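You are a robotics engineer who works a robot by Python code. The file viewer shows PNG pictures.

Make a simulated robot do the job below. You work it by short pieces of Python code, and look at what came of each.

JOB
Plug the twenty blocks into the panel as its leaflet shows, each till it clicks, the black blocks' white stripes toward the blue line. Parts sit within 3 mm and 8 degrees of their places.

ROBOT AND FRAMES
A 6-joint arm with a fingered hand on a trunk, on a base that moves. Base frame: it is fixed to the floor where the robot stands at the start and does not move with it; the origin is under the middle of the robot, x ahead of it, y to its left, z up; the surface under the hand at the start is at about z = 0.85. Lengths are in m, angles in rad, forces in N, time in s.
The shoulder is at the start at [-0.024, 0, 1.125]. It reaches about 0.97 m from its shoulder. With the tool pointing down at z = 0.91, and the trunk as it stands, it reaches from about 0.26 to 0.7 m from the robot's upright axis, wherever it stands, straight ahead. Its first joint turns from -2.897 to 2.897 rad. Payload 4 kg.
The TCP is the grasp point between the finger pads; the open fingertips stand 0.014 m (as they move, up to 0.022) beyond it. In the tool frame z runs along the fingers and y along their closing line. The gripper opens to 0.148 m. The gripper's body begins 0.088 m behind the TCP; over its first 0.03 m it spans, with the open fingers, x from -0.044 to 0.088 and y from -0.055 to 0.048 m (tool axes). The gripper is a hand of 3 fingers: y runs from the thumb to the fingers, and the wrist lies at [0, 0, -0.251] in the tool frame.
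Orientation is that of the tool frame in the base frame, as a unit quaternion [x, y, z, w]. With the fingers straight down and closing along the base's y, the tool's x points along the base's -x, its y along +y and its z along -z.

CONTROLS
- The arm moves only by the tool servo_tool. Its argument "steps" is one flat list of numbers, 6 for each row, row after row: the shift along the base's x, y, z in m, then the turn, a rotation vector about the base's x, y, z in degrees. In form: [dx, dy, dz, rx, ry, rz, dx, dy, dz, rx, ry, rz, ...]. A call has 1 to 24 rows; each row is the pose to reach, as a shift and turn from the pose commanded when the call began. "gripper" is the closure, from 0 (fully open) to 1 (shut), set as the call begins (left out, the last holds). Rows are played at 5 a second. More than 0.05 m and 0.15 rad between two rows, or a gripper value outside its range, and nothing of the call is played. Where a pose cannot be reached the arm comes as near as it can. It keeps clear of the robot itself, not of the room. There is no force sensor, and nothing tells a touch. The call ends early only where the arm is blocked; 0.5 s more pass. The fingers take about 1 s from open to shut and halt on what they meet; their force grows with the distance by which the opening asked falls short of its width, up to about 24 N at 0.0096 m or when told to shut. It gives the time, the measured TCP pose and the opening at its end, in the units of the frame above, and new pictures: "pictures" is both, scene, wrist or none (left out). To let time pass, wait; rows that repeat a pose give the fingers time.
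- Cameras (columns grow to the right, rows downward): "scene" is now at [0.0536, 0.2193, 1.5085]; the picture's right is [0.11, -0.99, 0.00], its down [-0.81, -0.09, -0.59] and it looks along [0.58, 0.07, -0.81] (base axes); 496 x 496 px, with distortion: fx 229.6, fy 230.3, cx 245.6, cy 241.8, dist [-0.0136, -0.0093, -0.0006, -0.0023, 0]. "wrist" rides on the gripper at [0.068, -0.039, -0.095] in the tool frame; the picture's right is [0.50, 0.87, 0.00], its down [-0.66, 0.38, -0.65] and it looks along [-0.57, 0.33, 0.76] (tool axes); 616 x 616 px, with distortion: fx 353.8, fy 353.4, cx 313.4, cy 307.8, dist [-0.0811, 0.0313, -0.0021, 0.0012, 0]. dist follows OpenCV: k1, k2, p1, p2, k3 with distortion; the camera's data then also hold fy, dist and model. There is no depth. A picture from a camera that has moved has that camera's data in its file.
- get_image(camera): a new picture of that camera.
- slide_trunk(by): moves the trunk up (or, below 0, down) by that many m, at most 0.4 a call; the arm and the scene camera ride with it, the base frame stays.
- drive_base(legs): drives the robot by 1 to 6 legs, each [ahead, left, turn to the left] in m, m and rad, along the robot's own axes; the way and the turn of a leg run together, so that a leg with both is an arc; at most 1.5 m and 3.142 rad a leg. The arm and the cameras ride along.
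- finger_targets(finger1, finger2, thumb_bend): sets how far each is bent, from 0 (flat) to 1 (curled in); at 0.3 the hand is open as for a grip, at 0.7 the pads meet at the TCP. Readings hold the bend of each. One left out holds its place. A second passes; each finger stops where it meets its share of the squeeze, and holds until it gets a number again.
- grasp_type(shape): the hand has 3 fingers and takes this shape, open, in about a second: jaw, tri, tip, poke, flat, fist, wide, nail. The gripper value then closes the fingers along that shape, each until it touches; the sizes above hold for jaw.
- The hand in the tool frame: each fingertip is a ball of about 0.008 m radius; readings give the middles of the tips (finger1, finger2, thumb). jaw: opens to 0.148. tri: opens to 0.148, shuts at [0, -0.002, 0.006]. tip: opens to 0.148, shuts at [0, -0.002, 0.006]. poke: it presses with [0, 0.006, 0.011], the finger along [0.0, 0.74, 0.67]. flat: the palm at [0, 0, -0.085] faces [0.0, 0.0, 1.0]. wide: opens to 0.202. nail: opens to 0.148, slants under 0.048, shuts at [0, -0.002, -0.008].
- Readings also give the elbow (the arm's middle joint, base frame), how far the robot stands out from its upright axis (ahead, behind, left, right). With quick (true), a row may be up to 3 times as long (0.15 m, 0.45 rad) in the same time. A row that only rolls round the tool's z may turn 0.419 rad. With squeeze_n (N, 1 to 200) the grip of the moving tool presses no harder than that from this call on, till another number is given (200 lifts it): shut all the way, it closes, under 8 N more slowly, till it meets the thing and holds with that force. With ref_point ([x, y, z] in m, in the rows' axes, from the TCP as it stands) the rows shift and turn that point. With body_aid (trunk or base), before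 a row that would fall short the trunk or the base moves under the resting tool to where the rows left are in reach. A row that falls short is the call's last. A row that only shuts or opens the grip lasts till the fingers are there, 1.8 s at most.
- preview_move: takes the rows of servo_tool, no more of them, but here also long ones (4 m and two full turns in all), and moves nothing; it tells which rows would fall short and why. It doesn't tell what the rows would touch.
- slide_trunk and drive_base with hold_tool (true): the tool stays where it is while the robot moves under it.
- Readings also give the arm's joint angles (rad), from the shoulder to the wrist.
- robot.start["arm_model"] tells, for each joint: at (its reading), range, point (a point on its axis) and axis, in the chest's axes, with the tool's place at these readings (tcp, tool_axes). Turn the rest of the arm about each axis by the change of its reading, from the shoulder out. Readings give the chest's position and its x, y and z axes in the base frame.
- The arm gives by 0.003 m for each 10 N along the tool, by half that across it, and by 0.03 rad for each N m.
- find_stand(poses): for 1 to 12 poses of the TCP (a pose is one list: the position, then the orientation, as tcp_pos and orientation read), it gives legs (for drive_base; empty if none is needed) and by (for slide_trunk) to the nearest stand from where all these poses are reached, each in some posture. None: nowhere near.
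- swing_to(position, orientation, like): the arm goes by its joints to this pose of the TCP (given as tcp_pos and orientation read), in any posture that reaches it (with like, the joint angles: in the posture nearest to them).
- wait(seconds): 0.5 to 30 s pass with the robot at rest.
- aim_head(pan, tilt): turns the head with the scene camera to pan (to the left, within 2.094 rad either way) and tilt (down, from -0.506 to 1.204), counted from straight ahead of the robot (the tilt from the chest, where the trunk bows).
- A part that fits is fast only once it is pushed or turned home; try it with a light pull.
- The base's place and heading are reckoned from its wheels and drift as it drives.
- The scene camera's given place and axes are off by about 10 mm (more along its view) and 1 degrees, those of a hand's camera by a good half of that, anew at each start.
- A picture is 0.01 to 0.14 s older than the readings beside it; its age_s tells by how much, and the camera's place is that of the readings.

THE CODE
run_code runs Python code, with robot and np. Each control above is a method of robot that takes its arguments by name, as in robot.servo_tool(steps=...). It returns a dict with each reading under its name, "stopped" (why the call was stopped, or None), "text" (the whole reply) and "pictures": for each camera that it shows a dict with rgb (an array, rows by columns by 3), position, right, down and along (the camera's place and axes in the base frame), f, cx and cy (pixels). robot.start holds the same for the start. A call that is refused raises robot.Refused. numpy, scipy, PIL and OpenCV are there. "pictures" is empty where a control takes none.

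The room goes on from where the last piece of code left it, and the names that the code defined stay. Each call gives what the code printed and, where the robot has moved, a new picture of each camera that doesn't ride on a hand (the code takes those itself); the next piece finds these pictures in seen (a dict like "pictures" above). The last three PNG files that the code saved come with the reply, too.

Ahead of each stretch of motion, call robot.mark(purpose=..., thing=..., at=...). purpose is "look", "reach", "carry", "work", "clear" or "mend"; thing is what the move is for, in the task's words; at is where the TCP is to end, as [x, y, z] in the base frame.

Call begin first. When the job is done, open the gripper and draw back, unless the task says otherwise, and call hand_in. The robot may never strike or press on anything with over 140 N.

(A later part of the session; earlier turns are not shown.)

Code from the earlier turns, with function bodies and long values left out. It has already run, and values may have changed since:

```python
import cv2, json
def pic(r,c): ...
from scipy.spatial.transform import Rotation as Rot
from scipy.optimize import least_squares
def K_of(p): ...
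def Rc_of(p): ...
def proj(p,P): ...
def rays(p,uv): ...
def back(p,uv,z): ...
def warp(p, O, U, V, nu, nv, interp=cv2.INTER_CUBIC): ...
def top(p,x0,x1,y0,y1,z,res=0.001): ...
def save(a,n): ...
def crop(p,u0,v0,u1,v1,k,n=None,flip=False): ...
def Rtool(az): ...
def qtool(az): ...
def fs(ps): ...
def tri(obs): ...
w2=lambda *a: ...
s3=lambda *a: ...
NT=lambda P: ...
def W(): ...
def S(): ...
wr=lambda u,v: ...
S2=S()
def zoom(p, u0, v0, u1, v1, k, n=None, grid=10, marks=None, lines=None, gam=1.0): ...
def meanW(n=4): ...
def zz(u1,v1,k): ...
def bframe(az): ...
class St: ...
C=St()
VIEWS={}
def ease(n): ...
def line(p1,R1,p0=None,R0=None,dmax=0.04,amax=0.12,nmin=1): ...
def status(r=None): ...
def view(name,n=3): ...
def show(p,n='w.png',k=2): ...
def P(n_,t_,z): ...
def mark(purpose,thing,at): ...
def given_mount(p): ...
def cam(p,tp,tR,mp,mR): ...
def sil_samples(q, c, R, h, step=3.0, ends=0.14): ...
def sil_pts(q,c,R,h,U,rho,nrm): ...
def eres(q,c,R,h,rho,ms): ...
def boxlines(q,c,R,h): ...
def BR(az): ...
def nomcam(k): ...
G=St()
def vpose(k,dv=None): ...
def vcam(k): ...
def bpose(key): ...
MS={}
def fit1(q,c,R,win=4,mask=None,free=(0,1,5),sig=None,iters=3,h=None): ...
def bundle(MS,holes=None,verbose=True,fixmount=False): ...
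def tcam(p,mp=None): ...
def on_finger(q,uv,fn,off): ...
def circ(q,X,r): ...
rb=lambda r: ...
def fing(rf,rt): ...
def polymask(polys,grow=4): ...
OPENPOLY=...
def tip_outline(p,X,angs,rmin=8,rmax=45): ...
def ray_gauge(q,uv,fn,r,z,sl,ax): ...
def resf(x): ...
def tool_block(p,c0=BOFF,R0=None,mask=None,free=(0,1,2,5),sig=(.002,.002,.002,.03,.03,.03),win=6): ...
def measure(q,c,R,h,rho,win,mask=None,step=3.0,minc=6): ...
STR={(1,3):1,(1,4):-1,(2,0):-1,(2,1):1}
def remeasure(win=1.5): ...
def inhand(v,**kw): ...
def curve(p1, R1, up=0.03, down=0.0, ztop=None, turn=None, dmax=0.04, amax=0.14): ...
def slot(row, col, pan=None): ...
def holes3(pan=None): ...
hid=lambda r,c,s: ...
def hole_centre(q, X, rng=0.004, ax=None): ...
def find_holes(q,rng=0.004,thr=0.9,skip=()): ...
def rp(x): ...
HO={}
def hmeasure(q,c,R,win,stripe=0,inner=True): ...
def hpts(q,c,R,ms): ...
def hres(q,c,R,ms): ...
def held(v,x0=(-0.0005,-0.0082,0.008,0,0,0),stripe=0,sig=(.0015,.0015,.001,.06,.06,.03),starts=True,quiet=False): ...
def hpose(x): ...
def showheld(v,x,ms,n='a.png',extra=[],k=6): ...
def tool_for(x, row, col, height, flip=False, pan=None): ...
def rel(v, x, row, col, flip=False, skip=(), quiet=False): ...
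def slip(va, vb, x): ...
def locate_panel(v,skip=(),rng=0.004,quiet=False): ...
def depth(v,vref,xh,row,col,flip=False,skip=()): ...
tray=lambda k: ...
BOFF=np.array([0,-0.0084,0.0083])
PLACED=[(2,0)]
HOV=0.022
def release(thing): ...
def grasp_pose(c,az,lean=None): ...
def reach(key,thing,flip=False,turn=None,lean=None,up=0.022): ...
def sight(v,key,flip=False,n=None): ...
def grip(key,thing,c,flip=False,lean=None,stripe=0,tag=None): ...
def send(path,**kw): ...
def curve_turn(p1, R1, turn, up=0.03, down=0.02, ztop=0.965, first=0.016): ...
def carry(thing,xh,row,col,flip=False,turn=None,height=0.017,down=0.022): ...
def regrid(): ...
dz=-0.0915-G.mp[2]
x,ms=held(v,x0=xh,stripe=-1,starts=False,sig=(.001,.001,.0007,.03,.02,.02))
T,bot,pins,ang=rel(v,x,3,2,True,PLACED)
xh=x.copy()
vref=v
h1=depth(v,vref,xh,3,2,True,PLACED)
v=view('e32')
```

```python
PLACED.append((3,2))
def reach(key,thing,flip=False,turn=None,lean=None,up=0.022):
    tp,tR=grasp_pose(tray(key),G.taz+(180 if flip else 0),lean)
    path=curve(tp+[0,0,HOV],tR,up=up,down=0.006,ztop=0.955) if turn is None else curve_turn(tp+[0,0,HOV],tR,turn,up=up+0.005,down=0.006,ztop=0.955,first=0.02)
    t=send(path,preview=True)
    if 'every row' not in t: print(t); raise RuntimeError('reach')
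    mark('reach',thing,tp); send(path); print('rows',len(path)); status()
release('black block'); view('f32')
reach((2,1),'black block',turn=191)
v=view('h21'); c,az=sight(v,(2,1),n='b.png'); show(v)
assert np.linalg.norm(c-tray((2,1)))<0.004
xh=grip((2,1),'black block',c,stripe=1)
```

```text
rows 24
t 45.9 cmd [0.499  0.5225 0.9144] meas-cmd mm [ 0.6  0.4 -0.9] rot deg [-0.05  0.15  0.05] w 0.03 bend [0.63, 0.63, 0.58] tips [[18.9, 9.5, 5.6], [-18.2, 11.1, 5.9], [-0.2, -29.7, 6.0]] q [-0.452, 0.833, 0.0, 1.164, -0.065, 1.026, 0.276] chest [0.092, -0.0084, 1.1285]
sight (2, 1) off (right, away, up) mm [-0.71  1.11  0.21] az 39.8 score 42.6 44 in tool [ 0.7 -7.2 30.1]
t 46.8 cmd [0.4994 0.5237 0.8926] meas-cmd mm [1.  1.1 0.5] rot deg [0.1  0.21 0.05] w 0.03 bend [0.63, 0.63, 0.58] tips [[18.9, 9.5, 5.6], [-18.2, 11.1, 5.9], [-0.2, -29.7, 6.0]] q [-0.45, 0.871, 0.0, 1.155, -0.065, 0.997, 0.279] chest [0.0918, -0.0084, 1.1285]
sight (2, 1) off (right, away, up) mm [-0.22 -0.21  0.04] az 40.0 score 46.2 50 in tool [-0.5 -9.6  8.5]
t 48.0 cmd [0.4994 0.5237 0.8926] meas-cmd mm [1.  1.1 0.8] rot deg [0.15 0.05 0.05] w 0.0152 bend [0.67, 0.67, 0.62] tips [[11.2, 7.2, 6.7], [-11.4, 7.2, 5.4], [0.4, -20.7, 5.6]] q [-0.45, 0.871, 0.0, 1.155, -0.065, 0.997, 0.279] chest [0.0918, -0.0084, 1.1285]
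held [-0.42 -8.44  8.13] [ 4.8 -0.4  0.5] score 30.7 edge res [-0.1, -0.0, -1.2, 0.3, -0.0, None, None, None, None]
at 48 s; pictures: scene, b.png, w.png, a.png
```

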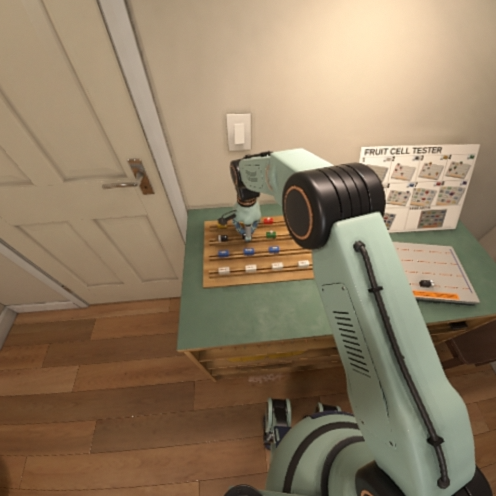

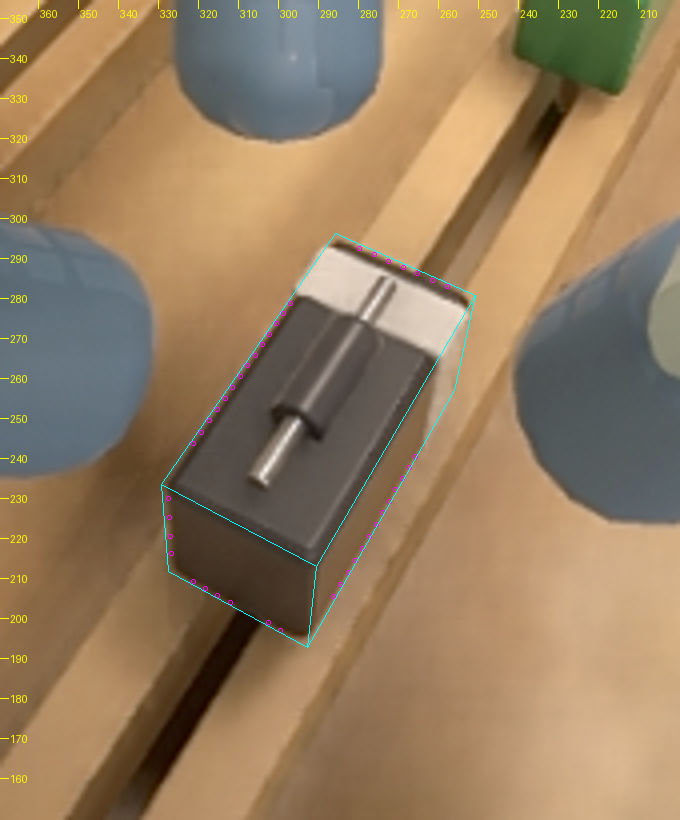

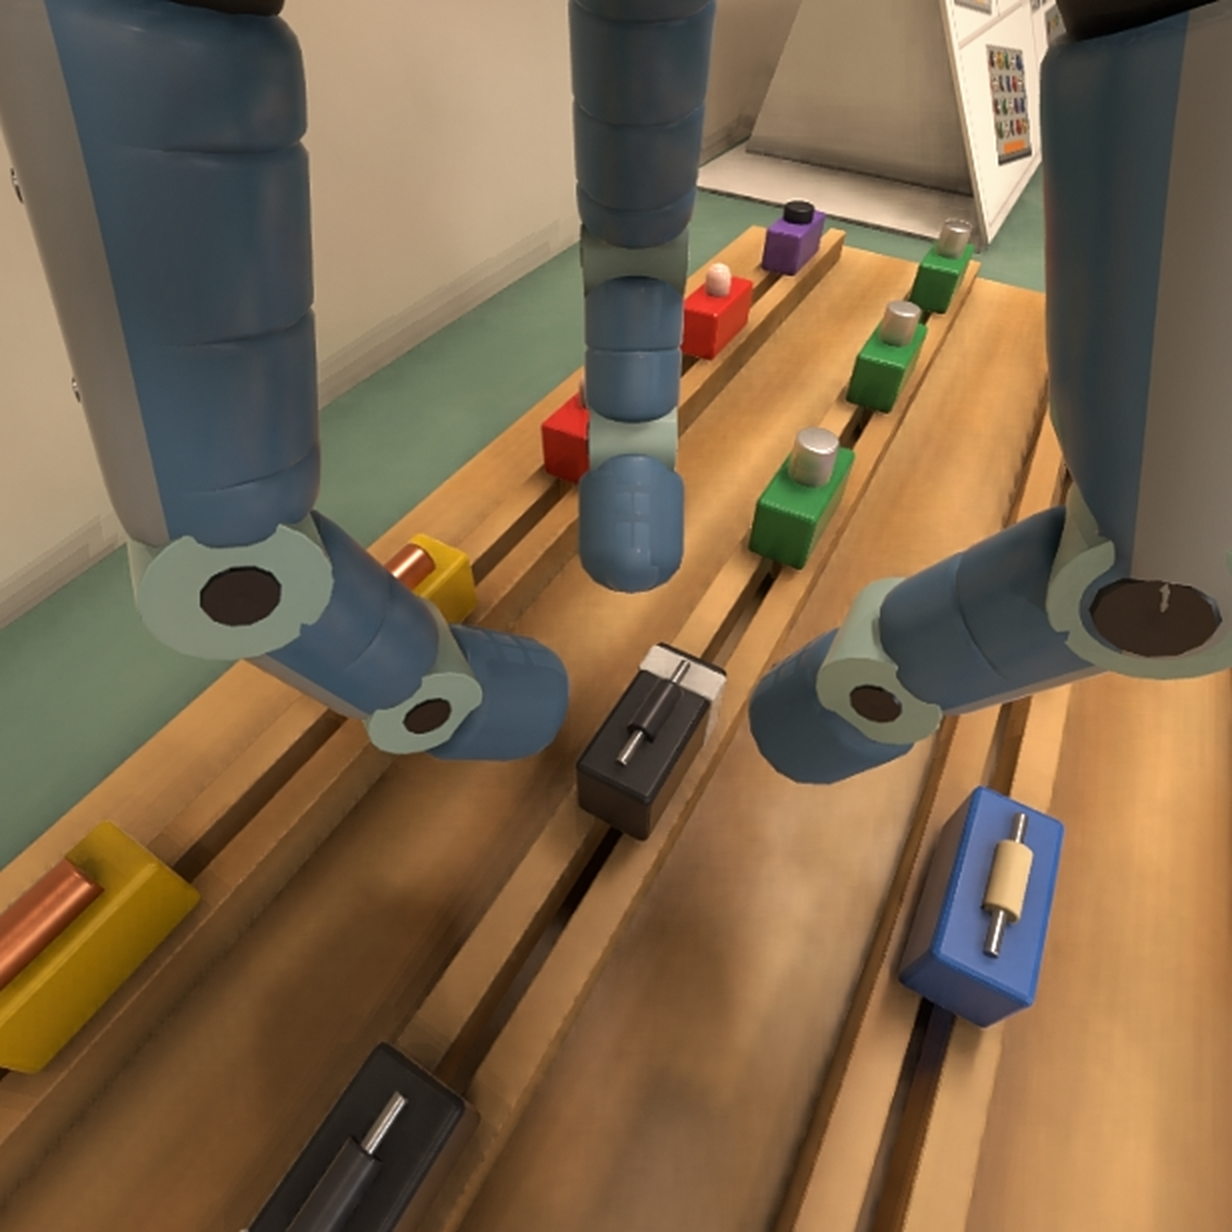

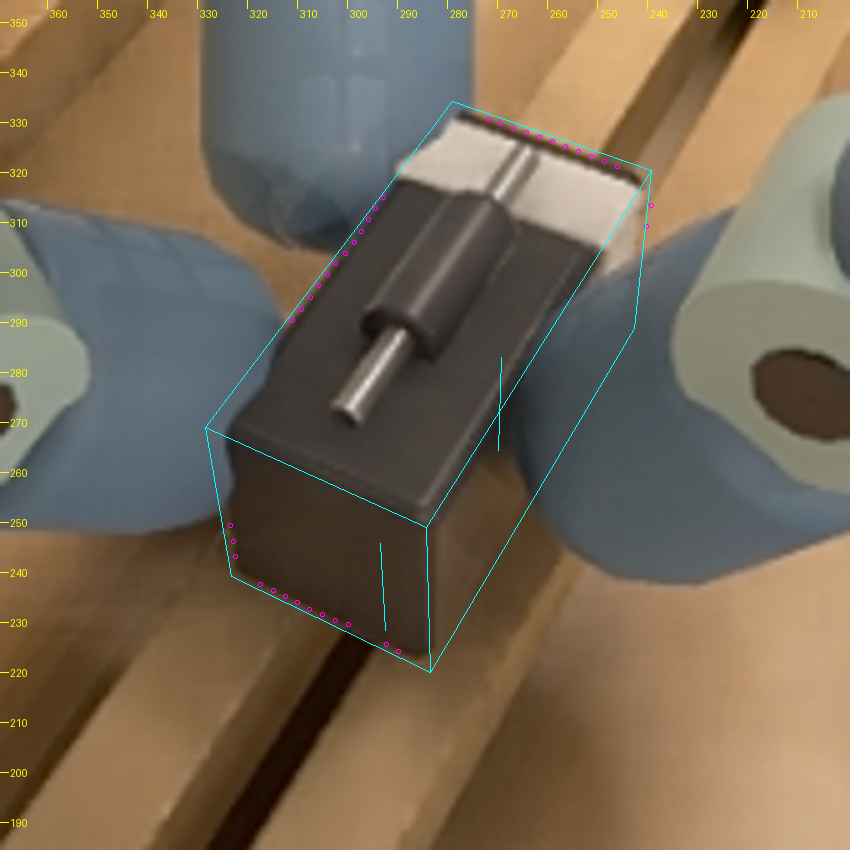

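```python
def ncam(k): return cam(VIEWS[k],*VIEWS[k]['cmd'],G.mp,G.mR)
Xl,e=tri([(ncam('v1'),wr(936,549)),(ncam('v2'),wr(757,398)),(ncam('p1'),wr(44,842)),(ncam('c1'),wr(776,297))]); print('leaflet corner',NT(Xl),Xl[2],e)
def plane_of(k,a,b): q=ncam(k); r=rays(q,[wr(*a),wr(*b)]); n=np.cross(*r); return n/np.linalg.norm(n)
d=np.cross(plane_of('v1',(924,548),(893,5)),plane_of('c1',(765,290),(708,90))); d/=np.linalg.norm(d); d*=np.sign(d[2]); print('left edge dir',NT(d),d[2])
print('bottom edge',NT(back(ncam('p1'),[wr(44,842),wr(578,265)],Xl[2])))
print('slots',[NT(slot(0,c))[0].tolist() for c in range(5)])
print('wall foot',NT(back(ncam('h21'),[wr(330,385),wr(570,255)],Xl[2])))
print('switch',[NT(back(S2,[s3(684,452),s3(748,450)],z)) for z in (1.05,1.1)])
```

```text
leaflet corner [[ 0.7   -0.303]] 0.8542490229996232 [[-0.3, -0.4], [-0.3, 0.9], [1.6, 0.7], [0.3, -1.5]]
left edge dir [[0.418 0.051]] 0.9069225175772007
bottom edge [[ 0.699 -0.303]
 [ 0.691 -0.711]]
slots [[0.618, -0.368], [0.607, -0.42], [0.596, -0.473], [0.585, -0.526], [0.574, -0.578]]
wall foot [[ 0.908 -0.02 ]
 [ 0.892 -0.179]]
switch [array([[0.94 , 0.117],
       [0.937, 0.043]]), array([[0.861, 0.118],
       [0.858, 0.052]])]
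at 48 s; pictures: none, as the robot has not moved
```

```python
def release(thing):
    mark('clear',thing,C.p); return fing(21,26.5)
BOFF[1]=-0.0079
def guess(xh): return xh+np.array([0,-0.0006,-0.0009,np.radians(np.clip(5.5-np.degrees(xh[3]),0.5,3.5)),0,0])
def hover(tag,xg,row,col,stripe=0,n='a.png',wide=True):
    v=view(tag); x,ms=held(v,x0=xg,stripe=stripe,starts=wide,sig=(.001,.001,.0007,.05,.03,.03) if wide else (.0005,.0005,.0004,.02,.015,.015))
    T,bot,pins,ang=rel(v,x,row,col,False,PLACED); showheld(v,x,ms,n,k=5)
    J.v,J.x,J.T,J.ms,J.rc,J.stripe=v,x,T,ms,(row,col),stripe; J.err=max(np.linalg.norm(p[:2]) for p in pins); J.lean=np.abs(ang).max(); J.h=bot[2]
J=St()
xg=guess(xh); carry('black block',xg,0,0); hover('a00',xg,0,0,1); show(J.v)
```

```text
rows 16
t 51.5 cmd [0.7164 0.1225 0.9145] meas-cmd mm [-1.7  0.6 -1.2] rot deg [-0.32 -0.05  0.27] w 0.015 bend [0.67, 0.67, 0.62] tips [[11.2, 7.2, 6.7], [-11.4, 7.2, 5.4], [0.6, -20.8, 5.5]] q [0.312, 0.684, 0.0, 1.457, 0.105, 0.787, -0.401] chest [0.0918, -0.0084, 1.1285]
held [-0.75 -8.01  8.39] [ 2.8 -0.7 -0.1] score 36.0 edge res [0.0, -0.0, 1.5, 0.3, -0.1, 0.4, None, None, None]
holes 11 shift mm [ 1.98 -0.61  1.19] deg [ 0.17 -0.11 -0.36] rms px 0.04
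underside [-1.04  0.03 14.79] pins [[-0.96, 0.4, 2.73], [-0.96, 0.71, 2.87]] lean [ 2.5 -0.4  0.9]
at 52 s; pictures: scene, a.png, w.png
```

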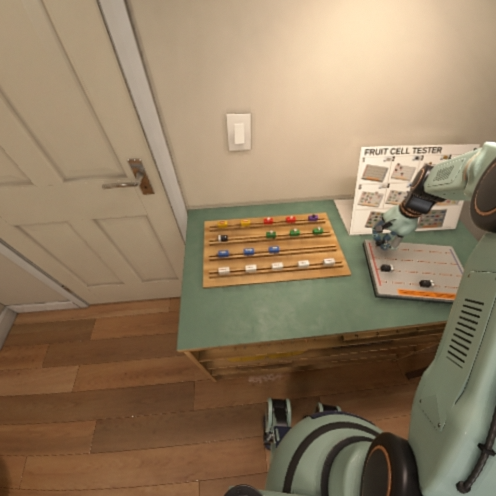

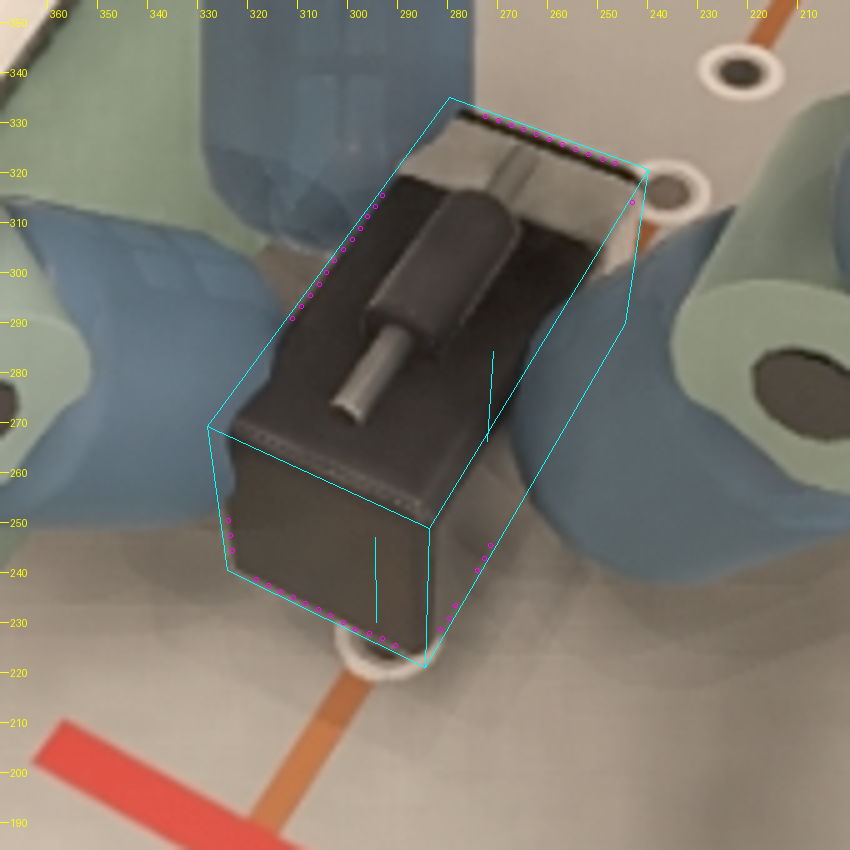

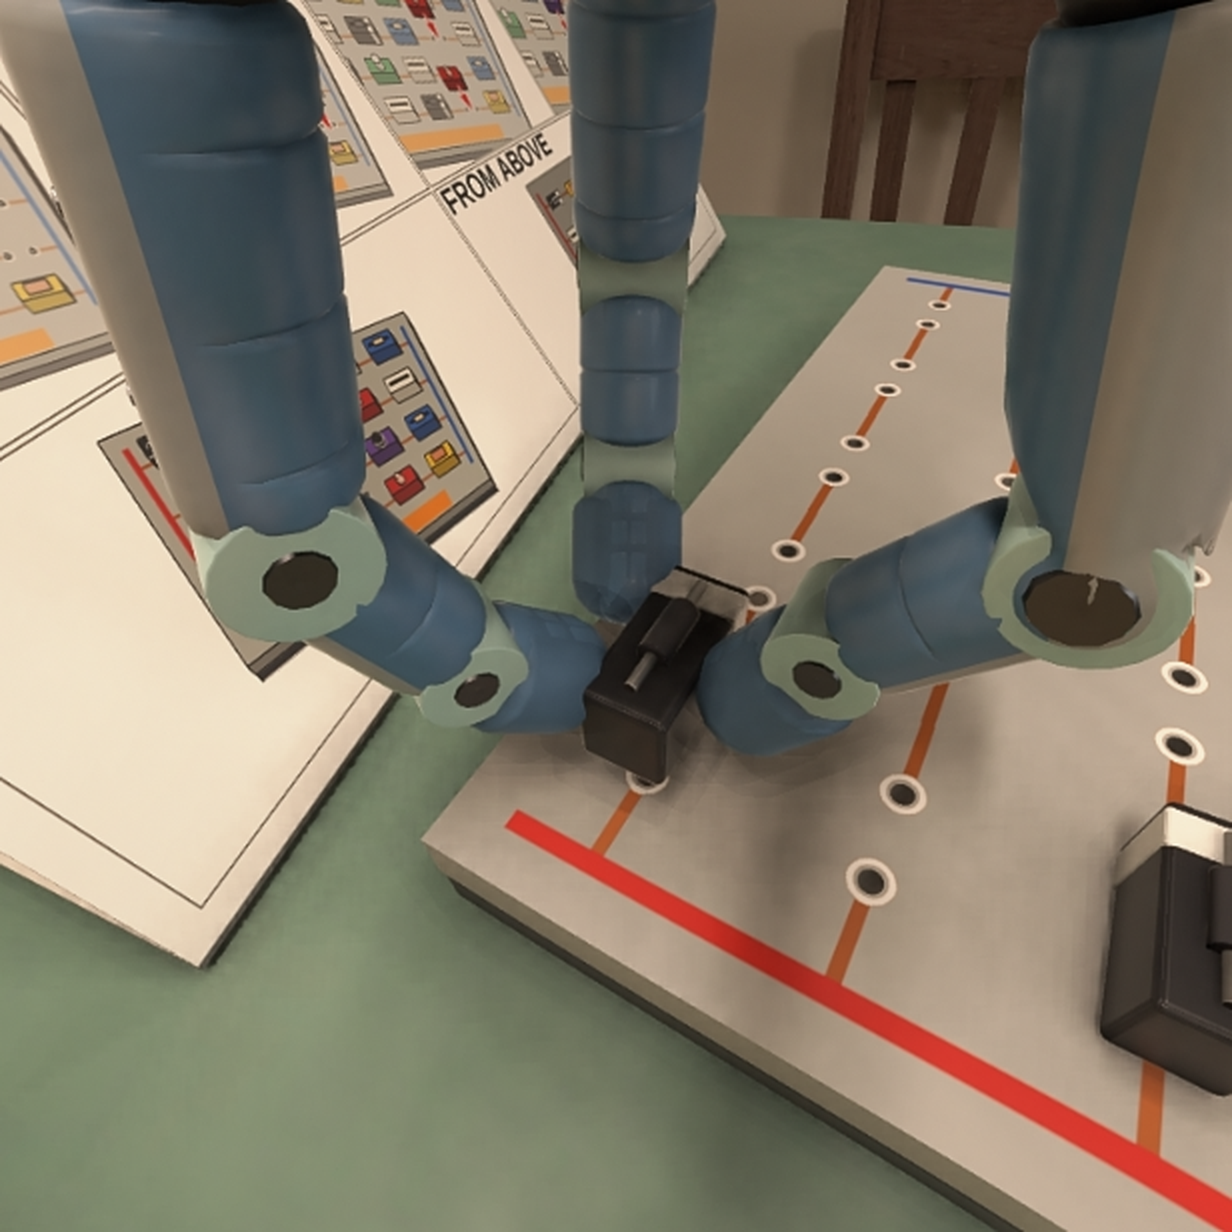

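```python
def align():
    send(line(*J.T(0.0142),nmin=2,amax=0.04)); hover('b%d%d'%J.rc,J.x,*J.rc,J.stripe,wide=False)
def press(thing,over=0.004):
    T=J.T; mark('work',thing,T(0)[0]); h0=max(0.014,min(J.h-0.001,0.016))
    hs=([h0] if J.err>0.0007 or J.lean>1 else [])+[0.0125,0.009,0.0045,0.0005,-over*0.55,-over]
    send([T(h) for h in hs]); status()
    v=view('d%d%d'%J.rc); h=depth(v,J.v,J.x,*J.rc,False,PLACED); J.hd=h
    if abs(h)>0.0011: showheld(v,J.x,J.ms,'b.png',k=5); print('NOT SEATED?'); return False
    return True
def pull(thing,up=0.003):
    T=J.T; send([T(0.0),T(up)]); status()
    v=view('e%d%d'%J.rc); h=depth(v,J.v,J.x,*J.rc,False,PLACED); showheld(v,J.x,J.ms,'b.png',k=5)
    ok=h-J.hd<0.0007; print('FAST' if ok else 'CAME ALONG?')
    if ok: PLACED.append(J.rc)
    return ok
ok=press('black block') and pull('black block')
```

```text
t 53.4 cmd [0.7177 0.1218 0.8954] meas-cmd mm [0.1 2.4 0.7] rot deg [ 0.03 -0.14 -0.04] w 0.0168 bend [0.67, 0.67, 0.63] tips [[12.6, 6.7, 5.3], [-12.6, 6.2, 5.9], [0.1, -22.7, 6.5]] q [0.311, 0.742, 0.0, 1.398, 0.094, 0.831, -0.368] chest [0.0916, -0.0084, 1.1285]
slip px [-3.84  3.11] -> up, across mm [ 2.38 -1.39] match 0.88
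holes 10 shift mm [ 0.56 -0.83 -0.58] deg [-0.03  0.02  0.03] rms px 0.03
underside [ 0.37  1.49 -2.26] pins [[0.34, 1.6, -14.24], [0.34, 1.47, -14.28]] lean [ 0.2  0.1 -0.4]
  => underside now 0.12
t 54.2 cmd [0.7177 0.1217 0.9024] meas-cmd mm [ 0.   0.1 -3.2] rot deg [-0.12 -0.17 -0.21] w 0.0152 bend [0.68, 0.68, 0.61] tips [[9.6, 8.0, 4.6], [-10.9, 7.8, 5.3], [-0.3, -21.4, 4.2]] q [0.312, 0.735, 0.0, 1.398, 0.094, 0.836, -0.37] chest [0.0919, -0.0085, 1.1285]
slip px [-1.85 -5.35] -> up, across mm [-2.35 -0.74] match 0.83
holes 11 shift mm [ 0.26 -0.06  2.85] deg [-0.11 -0.    0.02] rms px 0.07
underside [1.16 1.36 1.31] pins [[1.12, 1.47, -10.66], [1.12, 1.35, -10.72]] lean [ 0.2  0.2 -0.4]
  => underside now -1.04
FAST
at 54 s; pictures: scene, b.png
```

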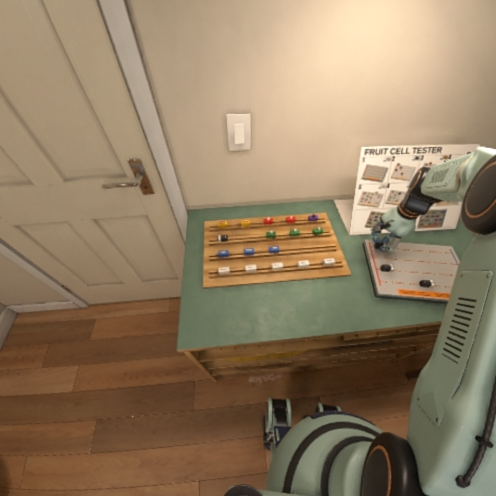

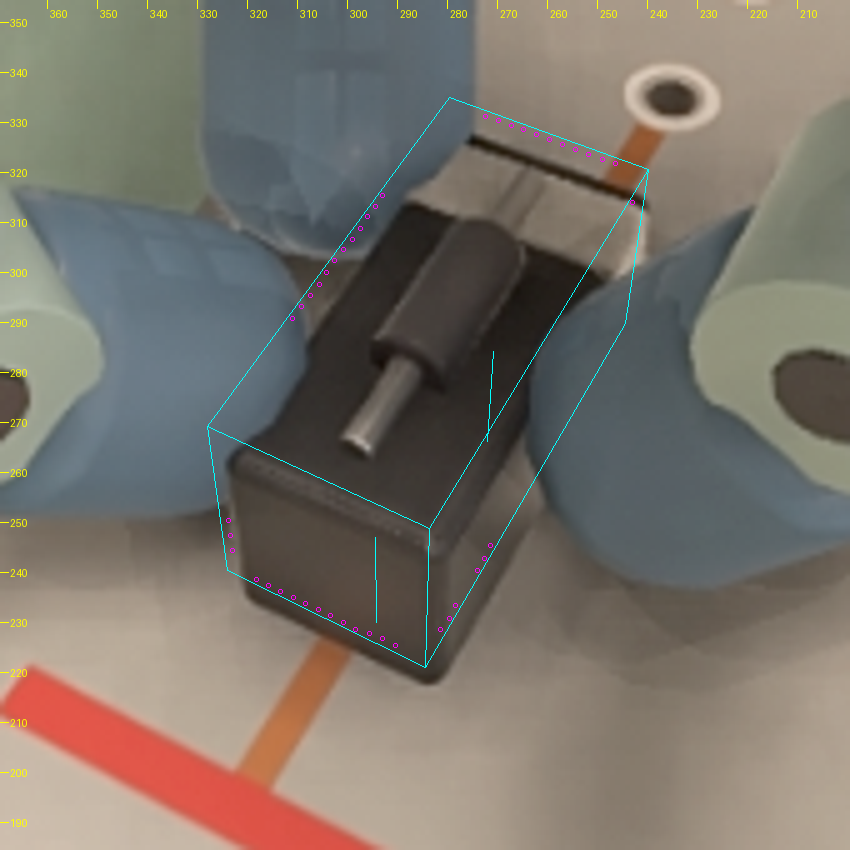

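```python
def slip(va,vb,x,dx=0.0):
    q=tcam(va); c,R=hpose(x); m=np.zeros((616,616),np.uint8)
    pl=proj(q,c+(np.array([[-1.1,0.5,1],[1.12,0.5,1],[1.12,-0.8,1],[-1.1,-0.8,1]])*G.h)@R.T); cv2.fillPoly(m,[pl.round().astype(np.int32)],1)
    def prep(v):
        g=np.log(v['rgb'].astype(np.float32).mean(2)+8); return cv2.GaussianBlur(g,(0,0),0.9)-cv2.GaussianBlur(g,(0,0),3)
    a,b=prep(va),prep(vb); ys,xs=np.nonzero(m); y0,y1,x0,x1=ys.min(),ys.max()+1,xs.min(),xs.max()+1; n=18
    sc=cv2.matchTemplate(b[y0-n:y1+n,x0-n:x1+n],a[y0:y1,x0:x1],cv2.TM_CCOEFF_NORMED,mask=m[y0:y1,x0:x1].astype(np.float32))
    j,i=np.unravel_index(np.argmax(sc),sc.shape); j=np.clip(j,1,2*n-1); i=np.clip(i,1,2*n-1); pk=lambda a,b,c:0.5*(a-c)/(a-2*b+c)
    d=np.array([i+pk(*sc[j,i-1:i+2])-n,j+pk(*sc[j-1:j+2,i])-n]); t=c+R[:,2]*G.h[2]
    Jm=np.c_[(proj(q,t+R[:,2]*1e-3)-proj(q,t))[0],(proj(q,t+R[:,1]*1e-3)-proj(q,t))[0]]
    s=np.linalg.solve(Jm,d-(proj(q,t+R[:,0]*dx)-proj(q,t))[0]); print('slip px',d.round(2),'-> up, across mm',s.round(2),'match',round(float(sc[j,i]),2)); return s*1e-3
def depth(v,vref,xh,row,col,flip=False,skip=()):
    _,bot,pins,ang=rel(v,xh,row,col,flip,skip,quiet=True); s=slip(vref,v,xh,-bot[0]); print('  => underside now',round((bot[2]+s[0])*1e3,2),'across',round((bot[1]+s[1])*1e3,2)); return bot[2]+s[0]
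for k in('d00','e00'): depth(VIEWS[k],J.v,J.x,0,0,False,PLACED)
release('black block'); status(); view('f00')
reach((2,0),'black block',flip=True,turn=191)
v=view('h20'); c,az=sight(v,(2,0),n='b.png'); show(v)
```

```text
underside [ 0.37  1.49 -2.26] pins [[0.34, 1.6, -14.24], [0.34, 1.47, -14.28]] lean [ 0.2  0.1 -0.4]
slip px [-3.81  3.11] -> up, across mm [ 2.86 -1.56] match 0.88
  => underside now 0.59 across -0.07
underside [1.16 1.36 1.31] pins [[1.12, 1.47, -10.66], [1.12, 1.35, -10.72]] lean [ 0.2  0.2 -0.4]
slip px [-1.94 -5.37] -> up, across mm [-0.8  -1.34] match 0.84
  => underside now 0.51 across 0.02
t 55.3 cmd [0.7177 0.1217 0.9024] meas-cmd mm [ 0.4  0.8 -0.4] rot deg [ 0.13 -0.19 -0.04] w 0.0267 bend [0.63, 0.63, 0.59] tips [[18.6, 11.6, 6.8], [-18.9, 10.6, 6.1], [-0.4, -26.2, 5.1]] q [0.312, 0.733, 0.0, 1.396, 0.094, 0.84, -0.368] chest [0.0918, -0.0084, 1.1285]
rows 24
t 60.5 cmd [0.4325 0.5773 0.9144] meas-cmd mm [0.7 0.3 0.5] rot deg [ 0.16 -0.2  -0.05] w 0.0264 bend [0.63, 0.63, 0.59] tips [[18.1, 11.0, 5.9], [-17.6, 10.8, 6.4], [0.3, -26.0, 5.6]] q [-0.588, 0.873, 0.0, 1.096, -0.086, 1.059, -2.719] chest [0.0918, -0.0084, 1.1285]
sight (2, 0) off (right, away, up) mm [5.86 4.6  8.69] az 39.5 score 28.6 40 in tool [  5.9 -12.5  21.6]
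at 60 s; pictures: scene, b.png, w.png
```

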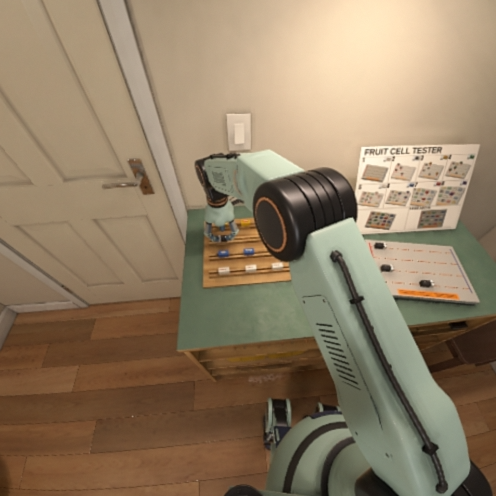

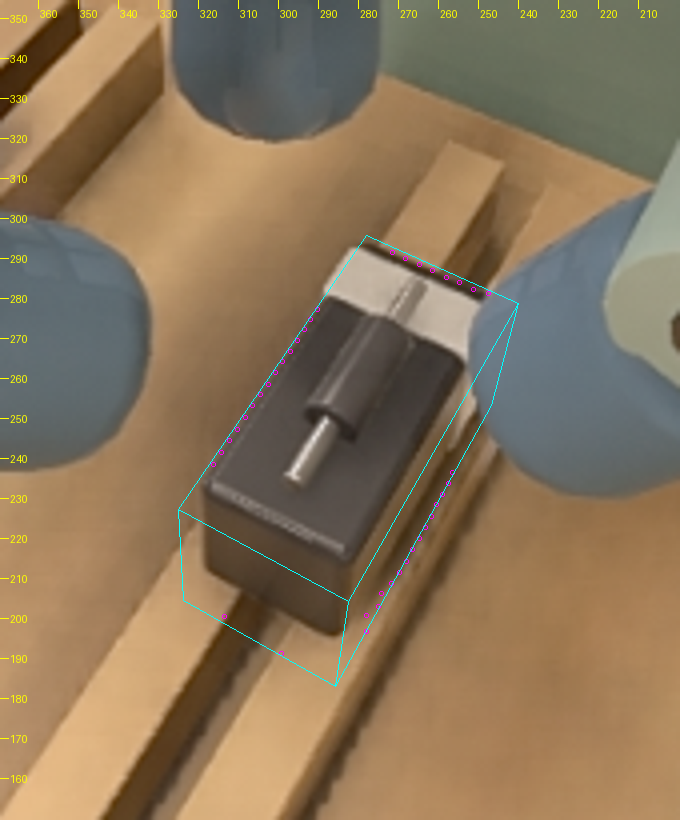

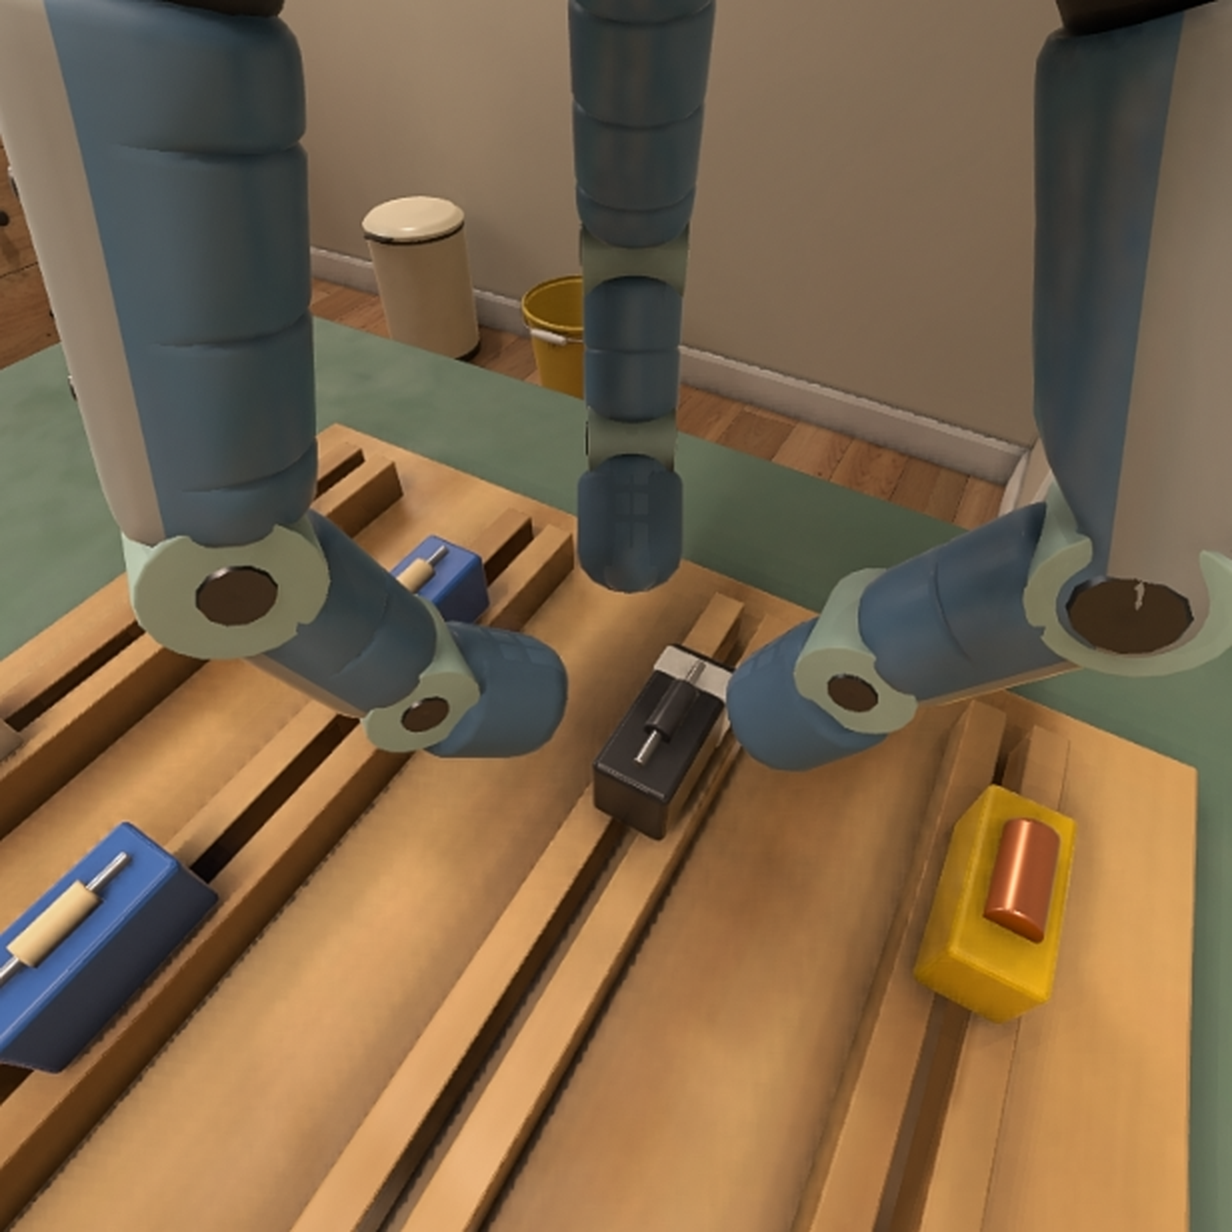

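```python
rob=lambda e,s=1.5:np.sign(e)*s*np.sqrt(np.log1p((e/s)**2))
def fit1(q,c,R,win=4,mask=None,free=(0,1,5),sig=None,iters=3,h=None,start=None):
    h=G.h if h is None else h
    c0=c.copy(); R0=R.copy(); free=list(free); x=np.zeros(len(free)); sig=np.array(sig,float)
    if start is not None: x[:len(start)]=start
    def ap(x):
        d=np.zeros(6); d[free]=x; return c0+d[:3],Rot.from_rotvec(d[3:]).as_matrix()@R0
    for it in range(iters):
        ms=measure(q,*ap(x),h-G.rho,G.rho,win if it==0 else max(2,win/(1+it)),mask); w=np.minimum(1,ms['g']/15)
        x=least_squares(lambda x:np.r_[rob(eres(q,*ap(x),h-G.rho,G.rho,ms)/0.5)*w*0.6,x/sig[free]],x,x_scale=sig[free],max_nfev=20).x
    c,R=ap(x); ms=measure(q,c,R,h-G.rho,G.rho,2,mask); e=eres(q,c,R,h-G.rho,G.rho,ms)
    return c,R,ms,e
OPENPOLY[2]=[(1035,0),(1232,0),(1232,680),(1070,672),(915,715),(880,745),(800,772),(750,757),(727,705),(755,655),(812,620),(845,578),(1045,500)]
MOPEN=polymask(OPENPOLY,3)
def sight(v,key,flip=False,n=None):
    q=cam(v,*v['cmd'],G.mp,G.mR); G.stripe=STR.get(key,0); best=None; B=BR(G.taz); c0=tray(key)
    for d in [(0,0)]+[(a,b) for a in(-.0015,.0015) for b in(-.0015,.0015)]:
        c,R,ms,e=fit1(q,c0,B,win=4,mask=MOPEN,free=(0,1,2,5),sig=[.002,.002,.0005,1,1,.006],iters=3,start=(B@np.array([d[0],d[1],0]))[:2])
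        sc=(np.minimum(1,ms['g']/15)*np.exp(-0.5*(e/0.5)**2)).sum()-0.5*(((c-c0)/[.002,.002,.0005])**2).sum()
        if best is None or sc>best[0]: best=(sc,c,R,ms,e)
    G.stripe=0; sc,c,R,ms,e=best; az=np.degrees(np.arctan2(R[1,1],R[0,1]))
    print('sight',key,'off (right, away, up) mm',(B.T@(c-c0)*1e3).round(2),'az',az.round(1),'score',round(sc,1),len(e),'in tool',(v['cmd'][1].T@(c-v['cmd'][0])*1e3).round(1))
    if n: zoom(v,200,150,370,355,4,n,lines=boxlines(q,c,R,G.h),marks=ms['m'],gam=0.7)
    return c,az
def held(v,x0=(-0.0005,-0.0082,0.008,0,0,0),stripe=0,sig=(.0015,.0015,.001,.06,.06,.03),starts=True,quiet=False):
    q=tcam(v); x0=np.array(x0,float); sig=np.array(sig); best=None
    S_=[np.zeros(6)]+([np.array([a,b,0,c,0,0]) for a in(-.001,.001) for b in(-.001,.001) for c in(-.04,.04)] if starts else [])
    for s0 in S_:
        x=x0+s0
        for win in(5,3,2):
            ms=hmeasure(q,*hpose(x),win,stripe)
            x=least_squares(lambda x:np.r_[rob(hres(q,*hpose(x),ms)/0.5,1.2)*ms['w'],(x-x0)/sig],x,x_scale=sig,max_nfev=20).x
        ms=hmeasure(q,*hpose(x),2,stripe); e=hres(q,*hpose(x),ms); score=(ms['w']*np.exp(-0.5*(e/0.5)**2)).sum()-0.5*(((x-x0)/sig)**2).sum()
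        if best is None or score>best[0]: best=(score,x,ms,e)
    sc,x,ms,e=best
    if not quiet: print('held',(x[:3]*1e3).round(2),np.degrees(x[3:]).round(1),'score',round(sc,1),'edge res',[round(float(np.median(e[ms['E']==i])),1) if (ms['E']==i).any() else None for i in range(9)])
    return x,ms
c,az=sight(VIEWS['h20'],(2,0),n='b.png')
```

```text
sight (2, 0) off (right, away, up) mm [-0.97  1.89 -0.28] az 39.7 score 25.0 32 in tool [-1.  -9.8 30.6]
at 60 s; pictures: b.png
```

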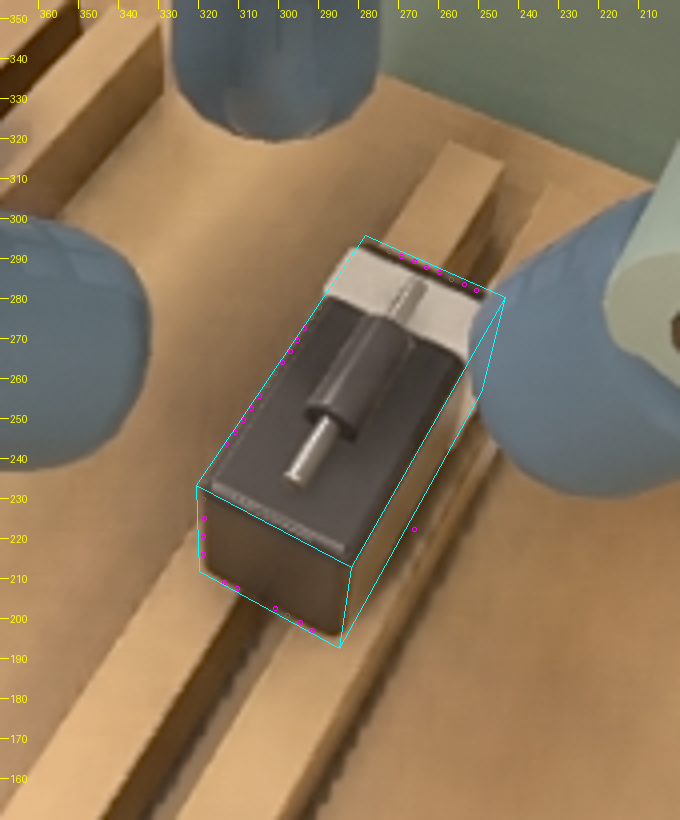

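```python
def blend(key,c,w=0.55): return tray(key)+(c-tray(key))*[w,w,0]
xh=grip((2,0),'black block',blend((2,0),c),flip=True,stripe=1)
```

```text
t 61.5 cmd [0.4329 0.5784 0.8924] meas-cmd mm [ 1.7  1.3 -0.6] rot deg [ 0.05 -0.15  0.05] w 0.0264 bend [0.63, 0.63, 0.59] tips [[18.1, 11.0, 5.9], [-17.6, 10.8, 6.4], [0.3, -26.0, 5.6]] q [-0.585, 0.909, 0.0, 1.096, -0.087, 1.026, -2.719] chest [0.0918, -0.0084, 1.1285]
sight (2, 0) off (right, away, up) mm [-1.81  1.96  0.36] az 39.7 score 24.8 35 in tool [-1.3 -8.8  7.9]
t 62.7 cmd [0.4329 0.5784 0.8924] meas-cmd mm [ 1.9  1.3 -0.5] rot deg [ 0.16 -0.2   0.05] w 0.0154 bend [0.67, 0.68, 0.63] tips [[11.7, 6.8, 6.0], [-8.7, 6.6, 5.2], [0.2, -21.4, 5.9]] q [-0.585, 0.909, 0.0, 1.096, -0.087, 1.025, -2.717] chest [0.0919, -0.0083, 1.1285]
held [-0.79 -9.06  7.76] [-0.6  0.1 -0.6] score 30.3 edge res [0.0, -0.0, 0.1, -1.4, 0.0, -0.5, None, None, None]
at 63 s; pictures: scene, a.png
```

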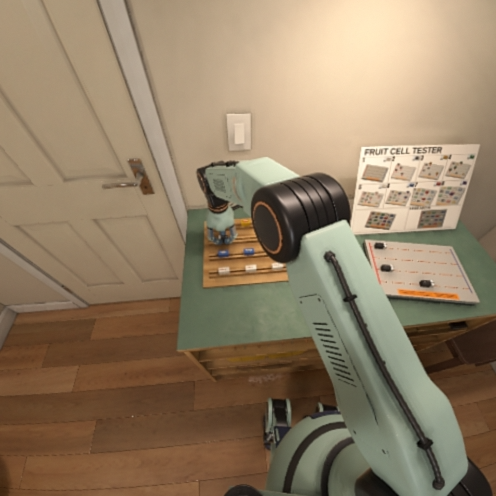

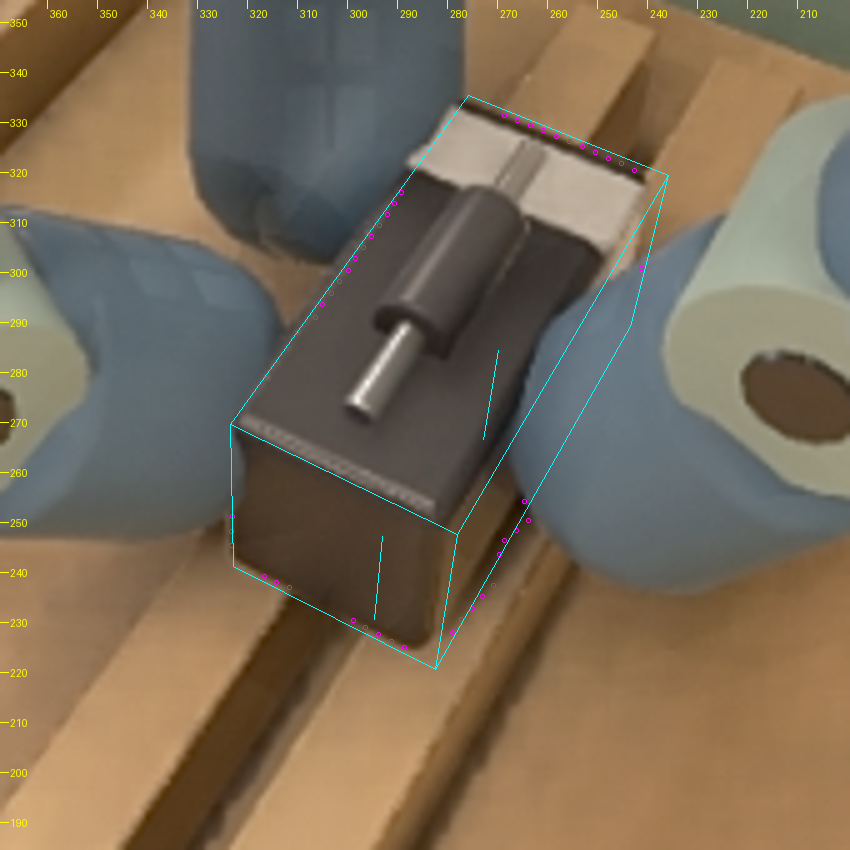

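```python
xg=np.array([-0.0008,-0.0083,0.0076,np.radians(2.5),0,0])
carry('black block',xg,1,1,turn=-191); hover('a11',xg,1,1,1); show(J.v); print(J.err,J.lean)
```

```text
rows 24
t 67.9 cmd [0.703  0.0544 0.9144] meas-cmd mm [-1.6  0.4 -1.2] rot deg [-0.14 -0.29 -0.07] w 0.0153 bend [0.67, 0.69, 0.63] tips [[10.7, 7.7, 4.4], [-8.7, 6.6, 5.2], [0.2, -21.4, 5.9]] q [0.419, 0.663, 0.0, 1.506, 0.098, 0.81, -0.485] chest [0.0917, -0.0084, 1.1285]
held [-1.33 -8.48  7.1 ] [-1.  -1.2 -0.7] score 33.2 edge res [-0.0, 0.0, 2.3, 0.0, -0.0, -1.8, None, None, None]
holes 14 shift mm [ 0.93 -0.12  0.37] deg [-0.03  0.13  0.02] rms px 0.04
underside [ 0.17 -0.4  17.12] pins [[0.43, 0.26, 4.93], [0.42, 0.46, 5.35]] lean [ 3.6 -1.2  0.6]
0.0006260598449139807 3.6336311663448346
at 68 s; pictures: scene, a.png, w.png
```

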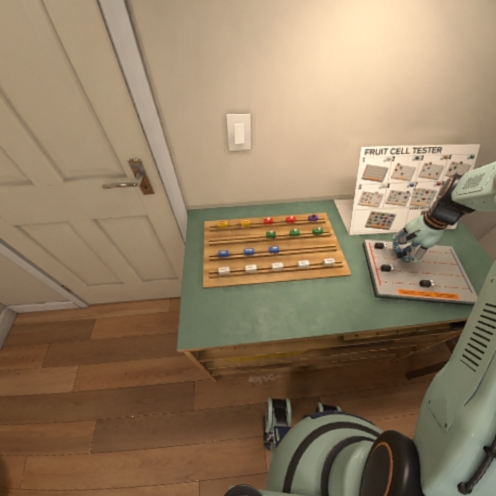

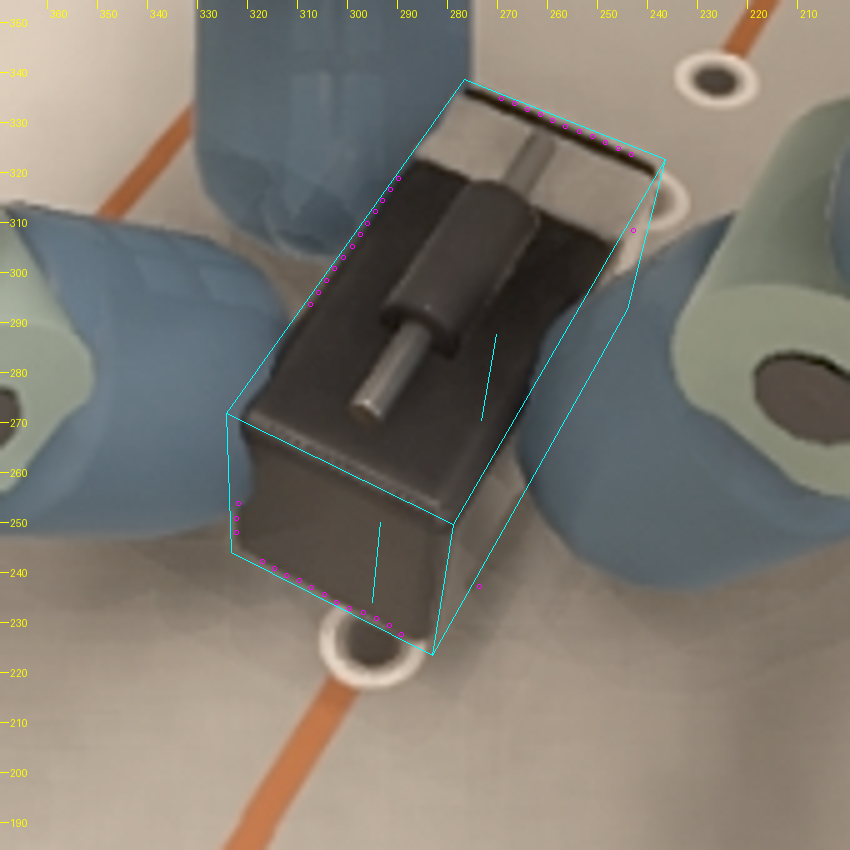

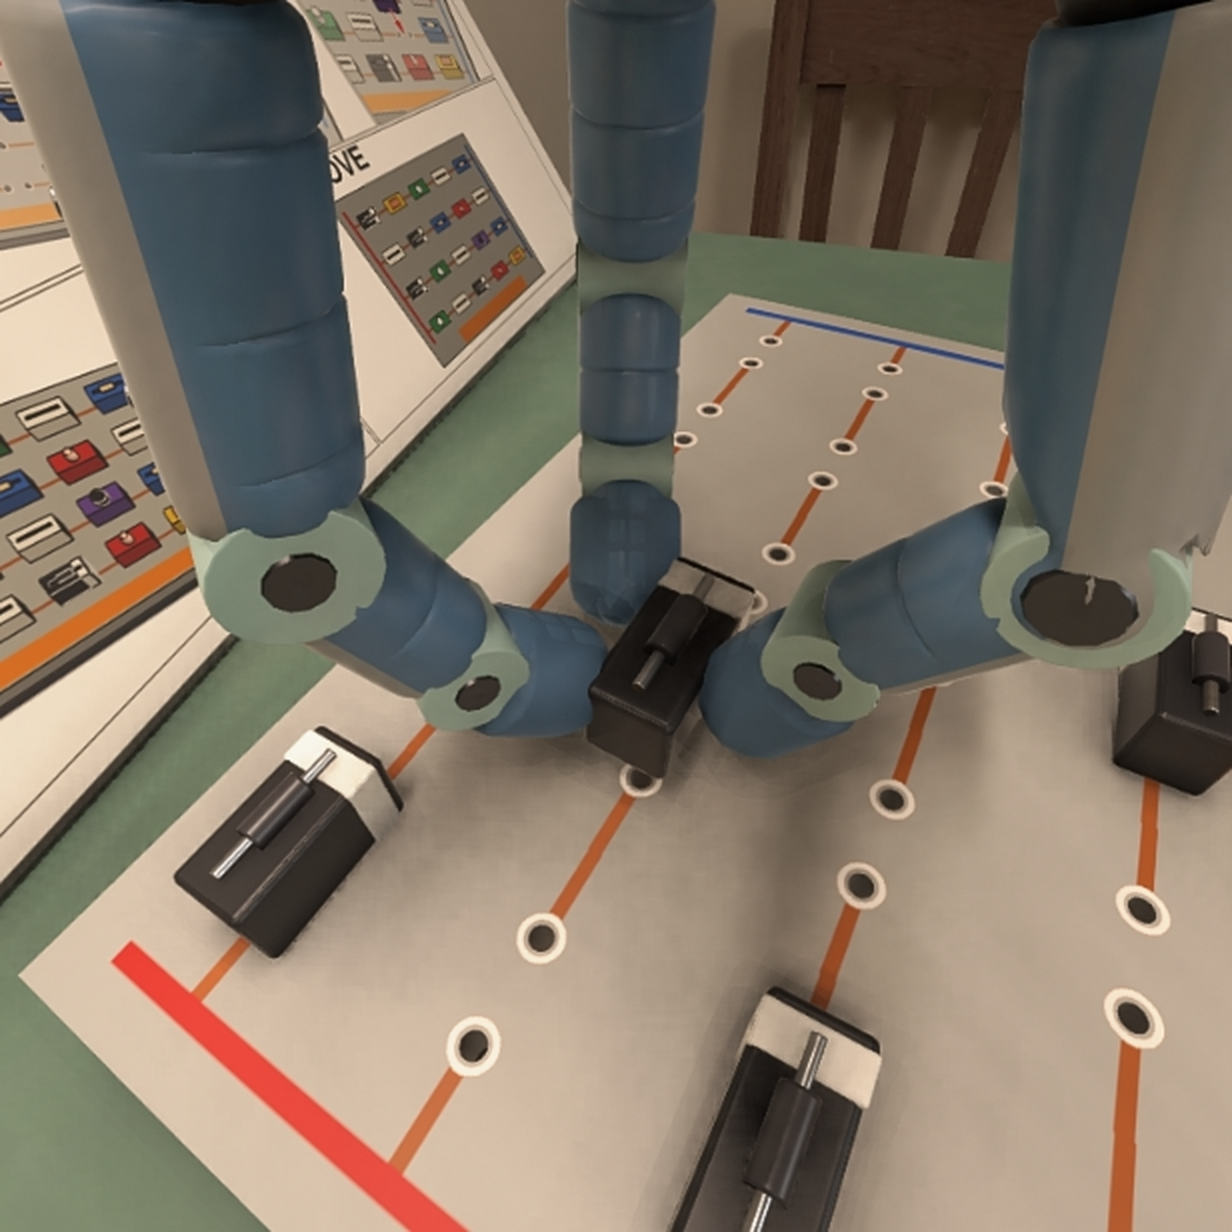

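```python
x0=J.x.copy(); x0[3]=np.radians(0.7)
J.x,J.ms=held(J.v,x0=x0,stripe=1,starts=False,sig=(.0007,.0007,.0005,.004,.015,.015)); J.T,bot,pins,ang=rel(J.v,J.x,1,1,False,PLACED); J.lean=np.abs(ang).max()
ok=press('black block') and pull('black block')
```

```text
held [-1.28 -8.64  7.06] [ 0.6 -1.3 -0. ] score 32.6 edge res [0.1, 0.0, -2.2, -0.3, 0.1, -1.7, None, None, None]
holes 14 shift mm [ 0.93 -0.12  0.37] deg [-0.03  0.13  0.02] rms px 0.04
underside [ 0.14 -0.8  17.14] pins [[0.43, -0.37, 4.93], [0.42, -0.39, 5.37]] lean [ 2.  -1.4 -0.1]
t 69.7 cmd [0.7043 0.0548 0.893 ] meas-cmd mm [-0.3  0.2  1.7] rot deg [-0.35 -0.2   0.01] w 0.0174 bend [0.65, 0.65, 0.63] tips [[14.8, 7.2, 6.8], [-14.8, 6.7, 7.4], [0.4, -21.9, 5.9]] q [0.417, 0.723, 0.0, 1.45, 0.099, 0.846, -0.485] chest [0.0914, -0.0086, 1.1285]
underside [-0.16  0.66 -2.18] pins [[-0.12, 0.63, -14.21], [-0.12, 0.64, -14.15]] lean [-0.1 -0.2  0. ]
slip px [0.84 9.98] -> up, across mm [4.65 0.67] match 0.84
  => underside now 2.47 across 1.33
NOT SEATED?
at 70 s; pictures: scene, b.png
```

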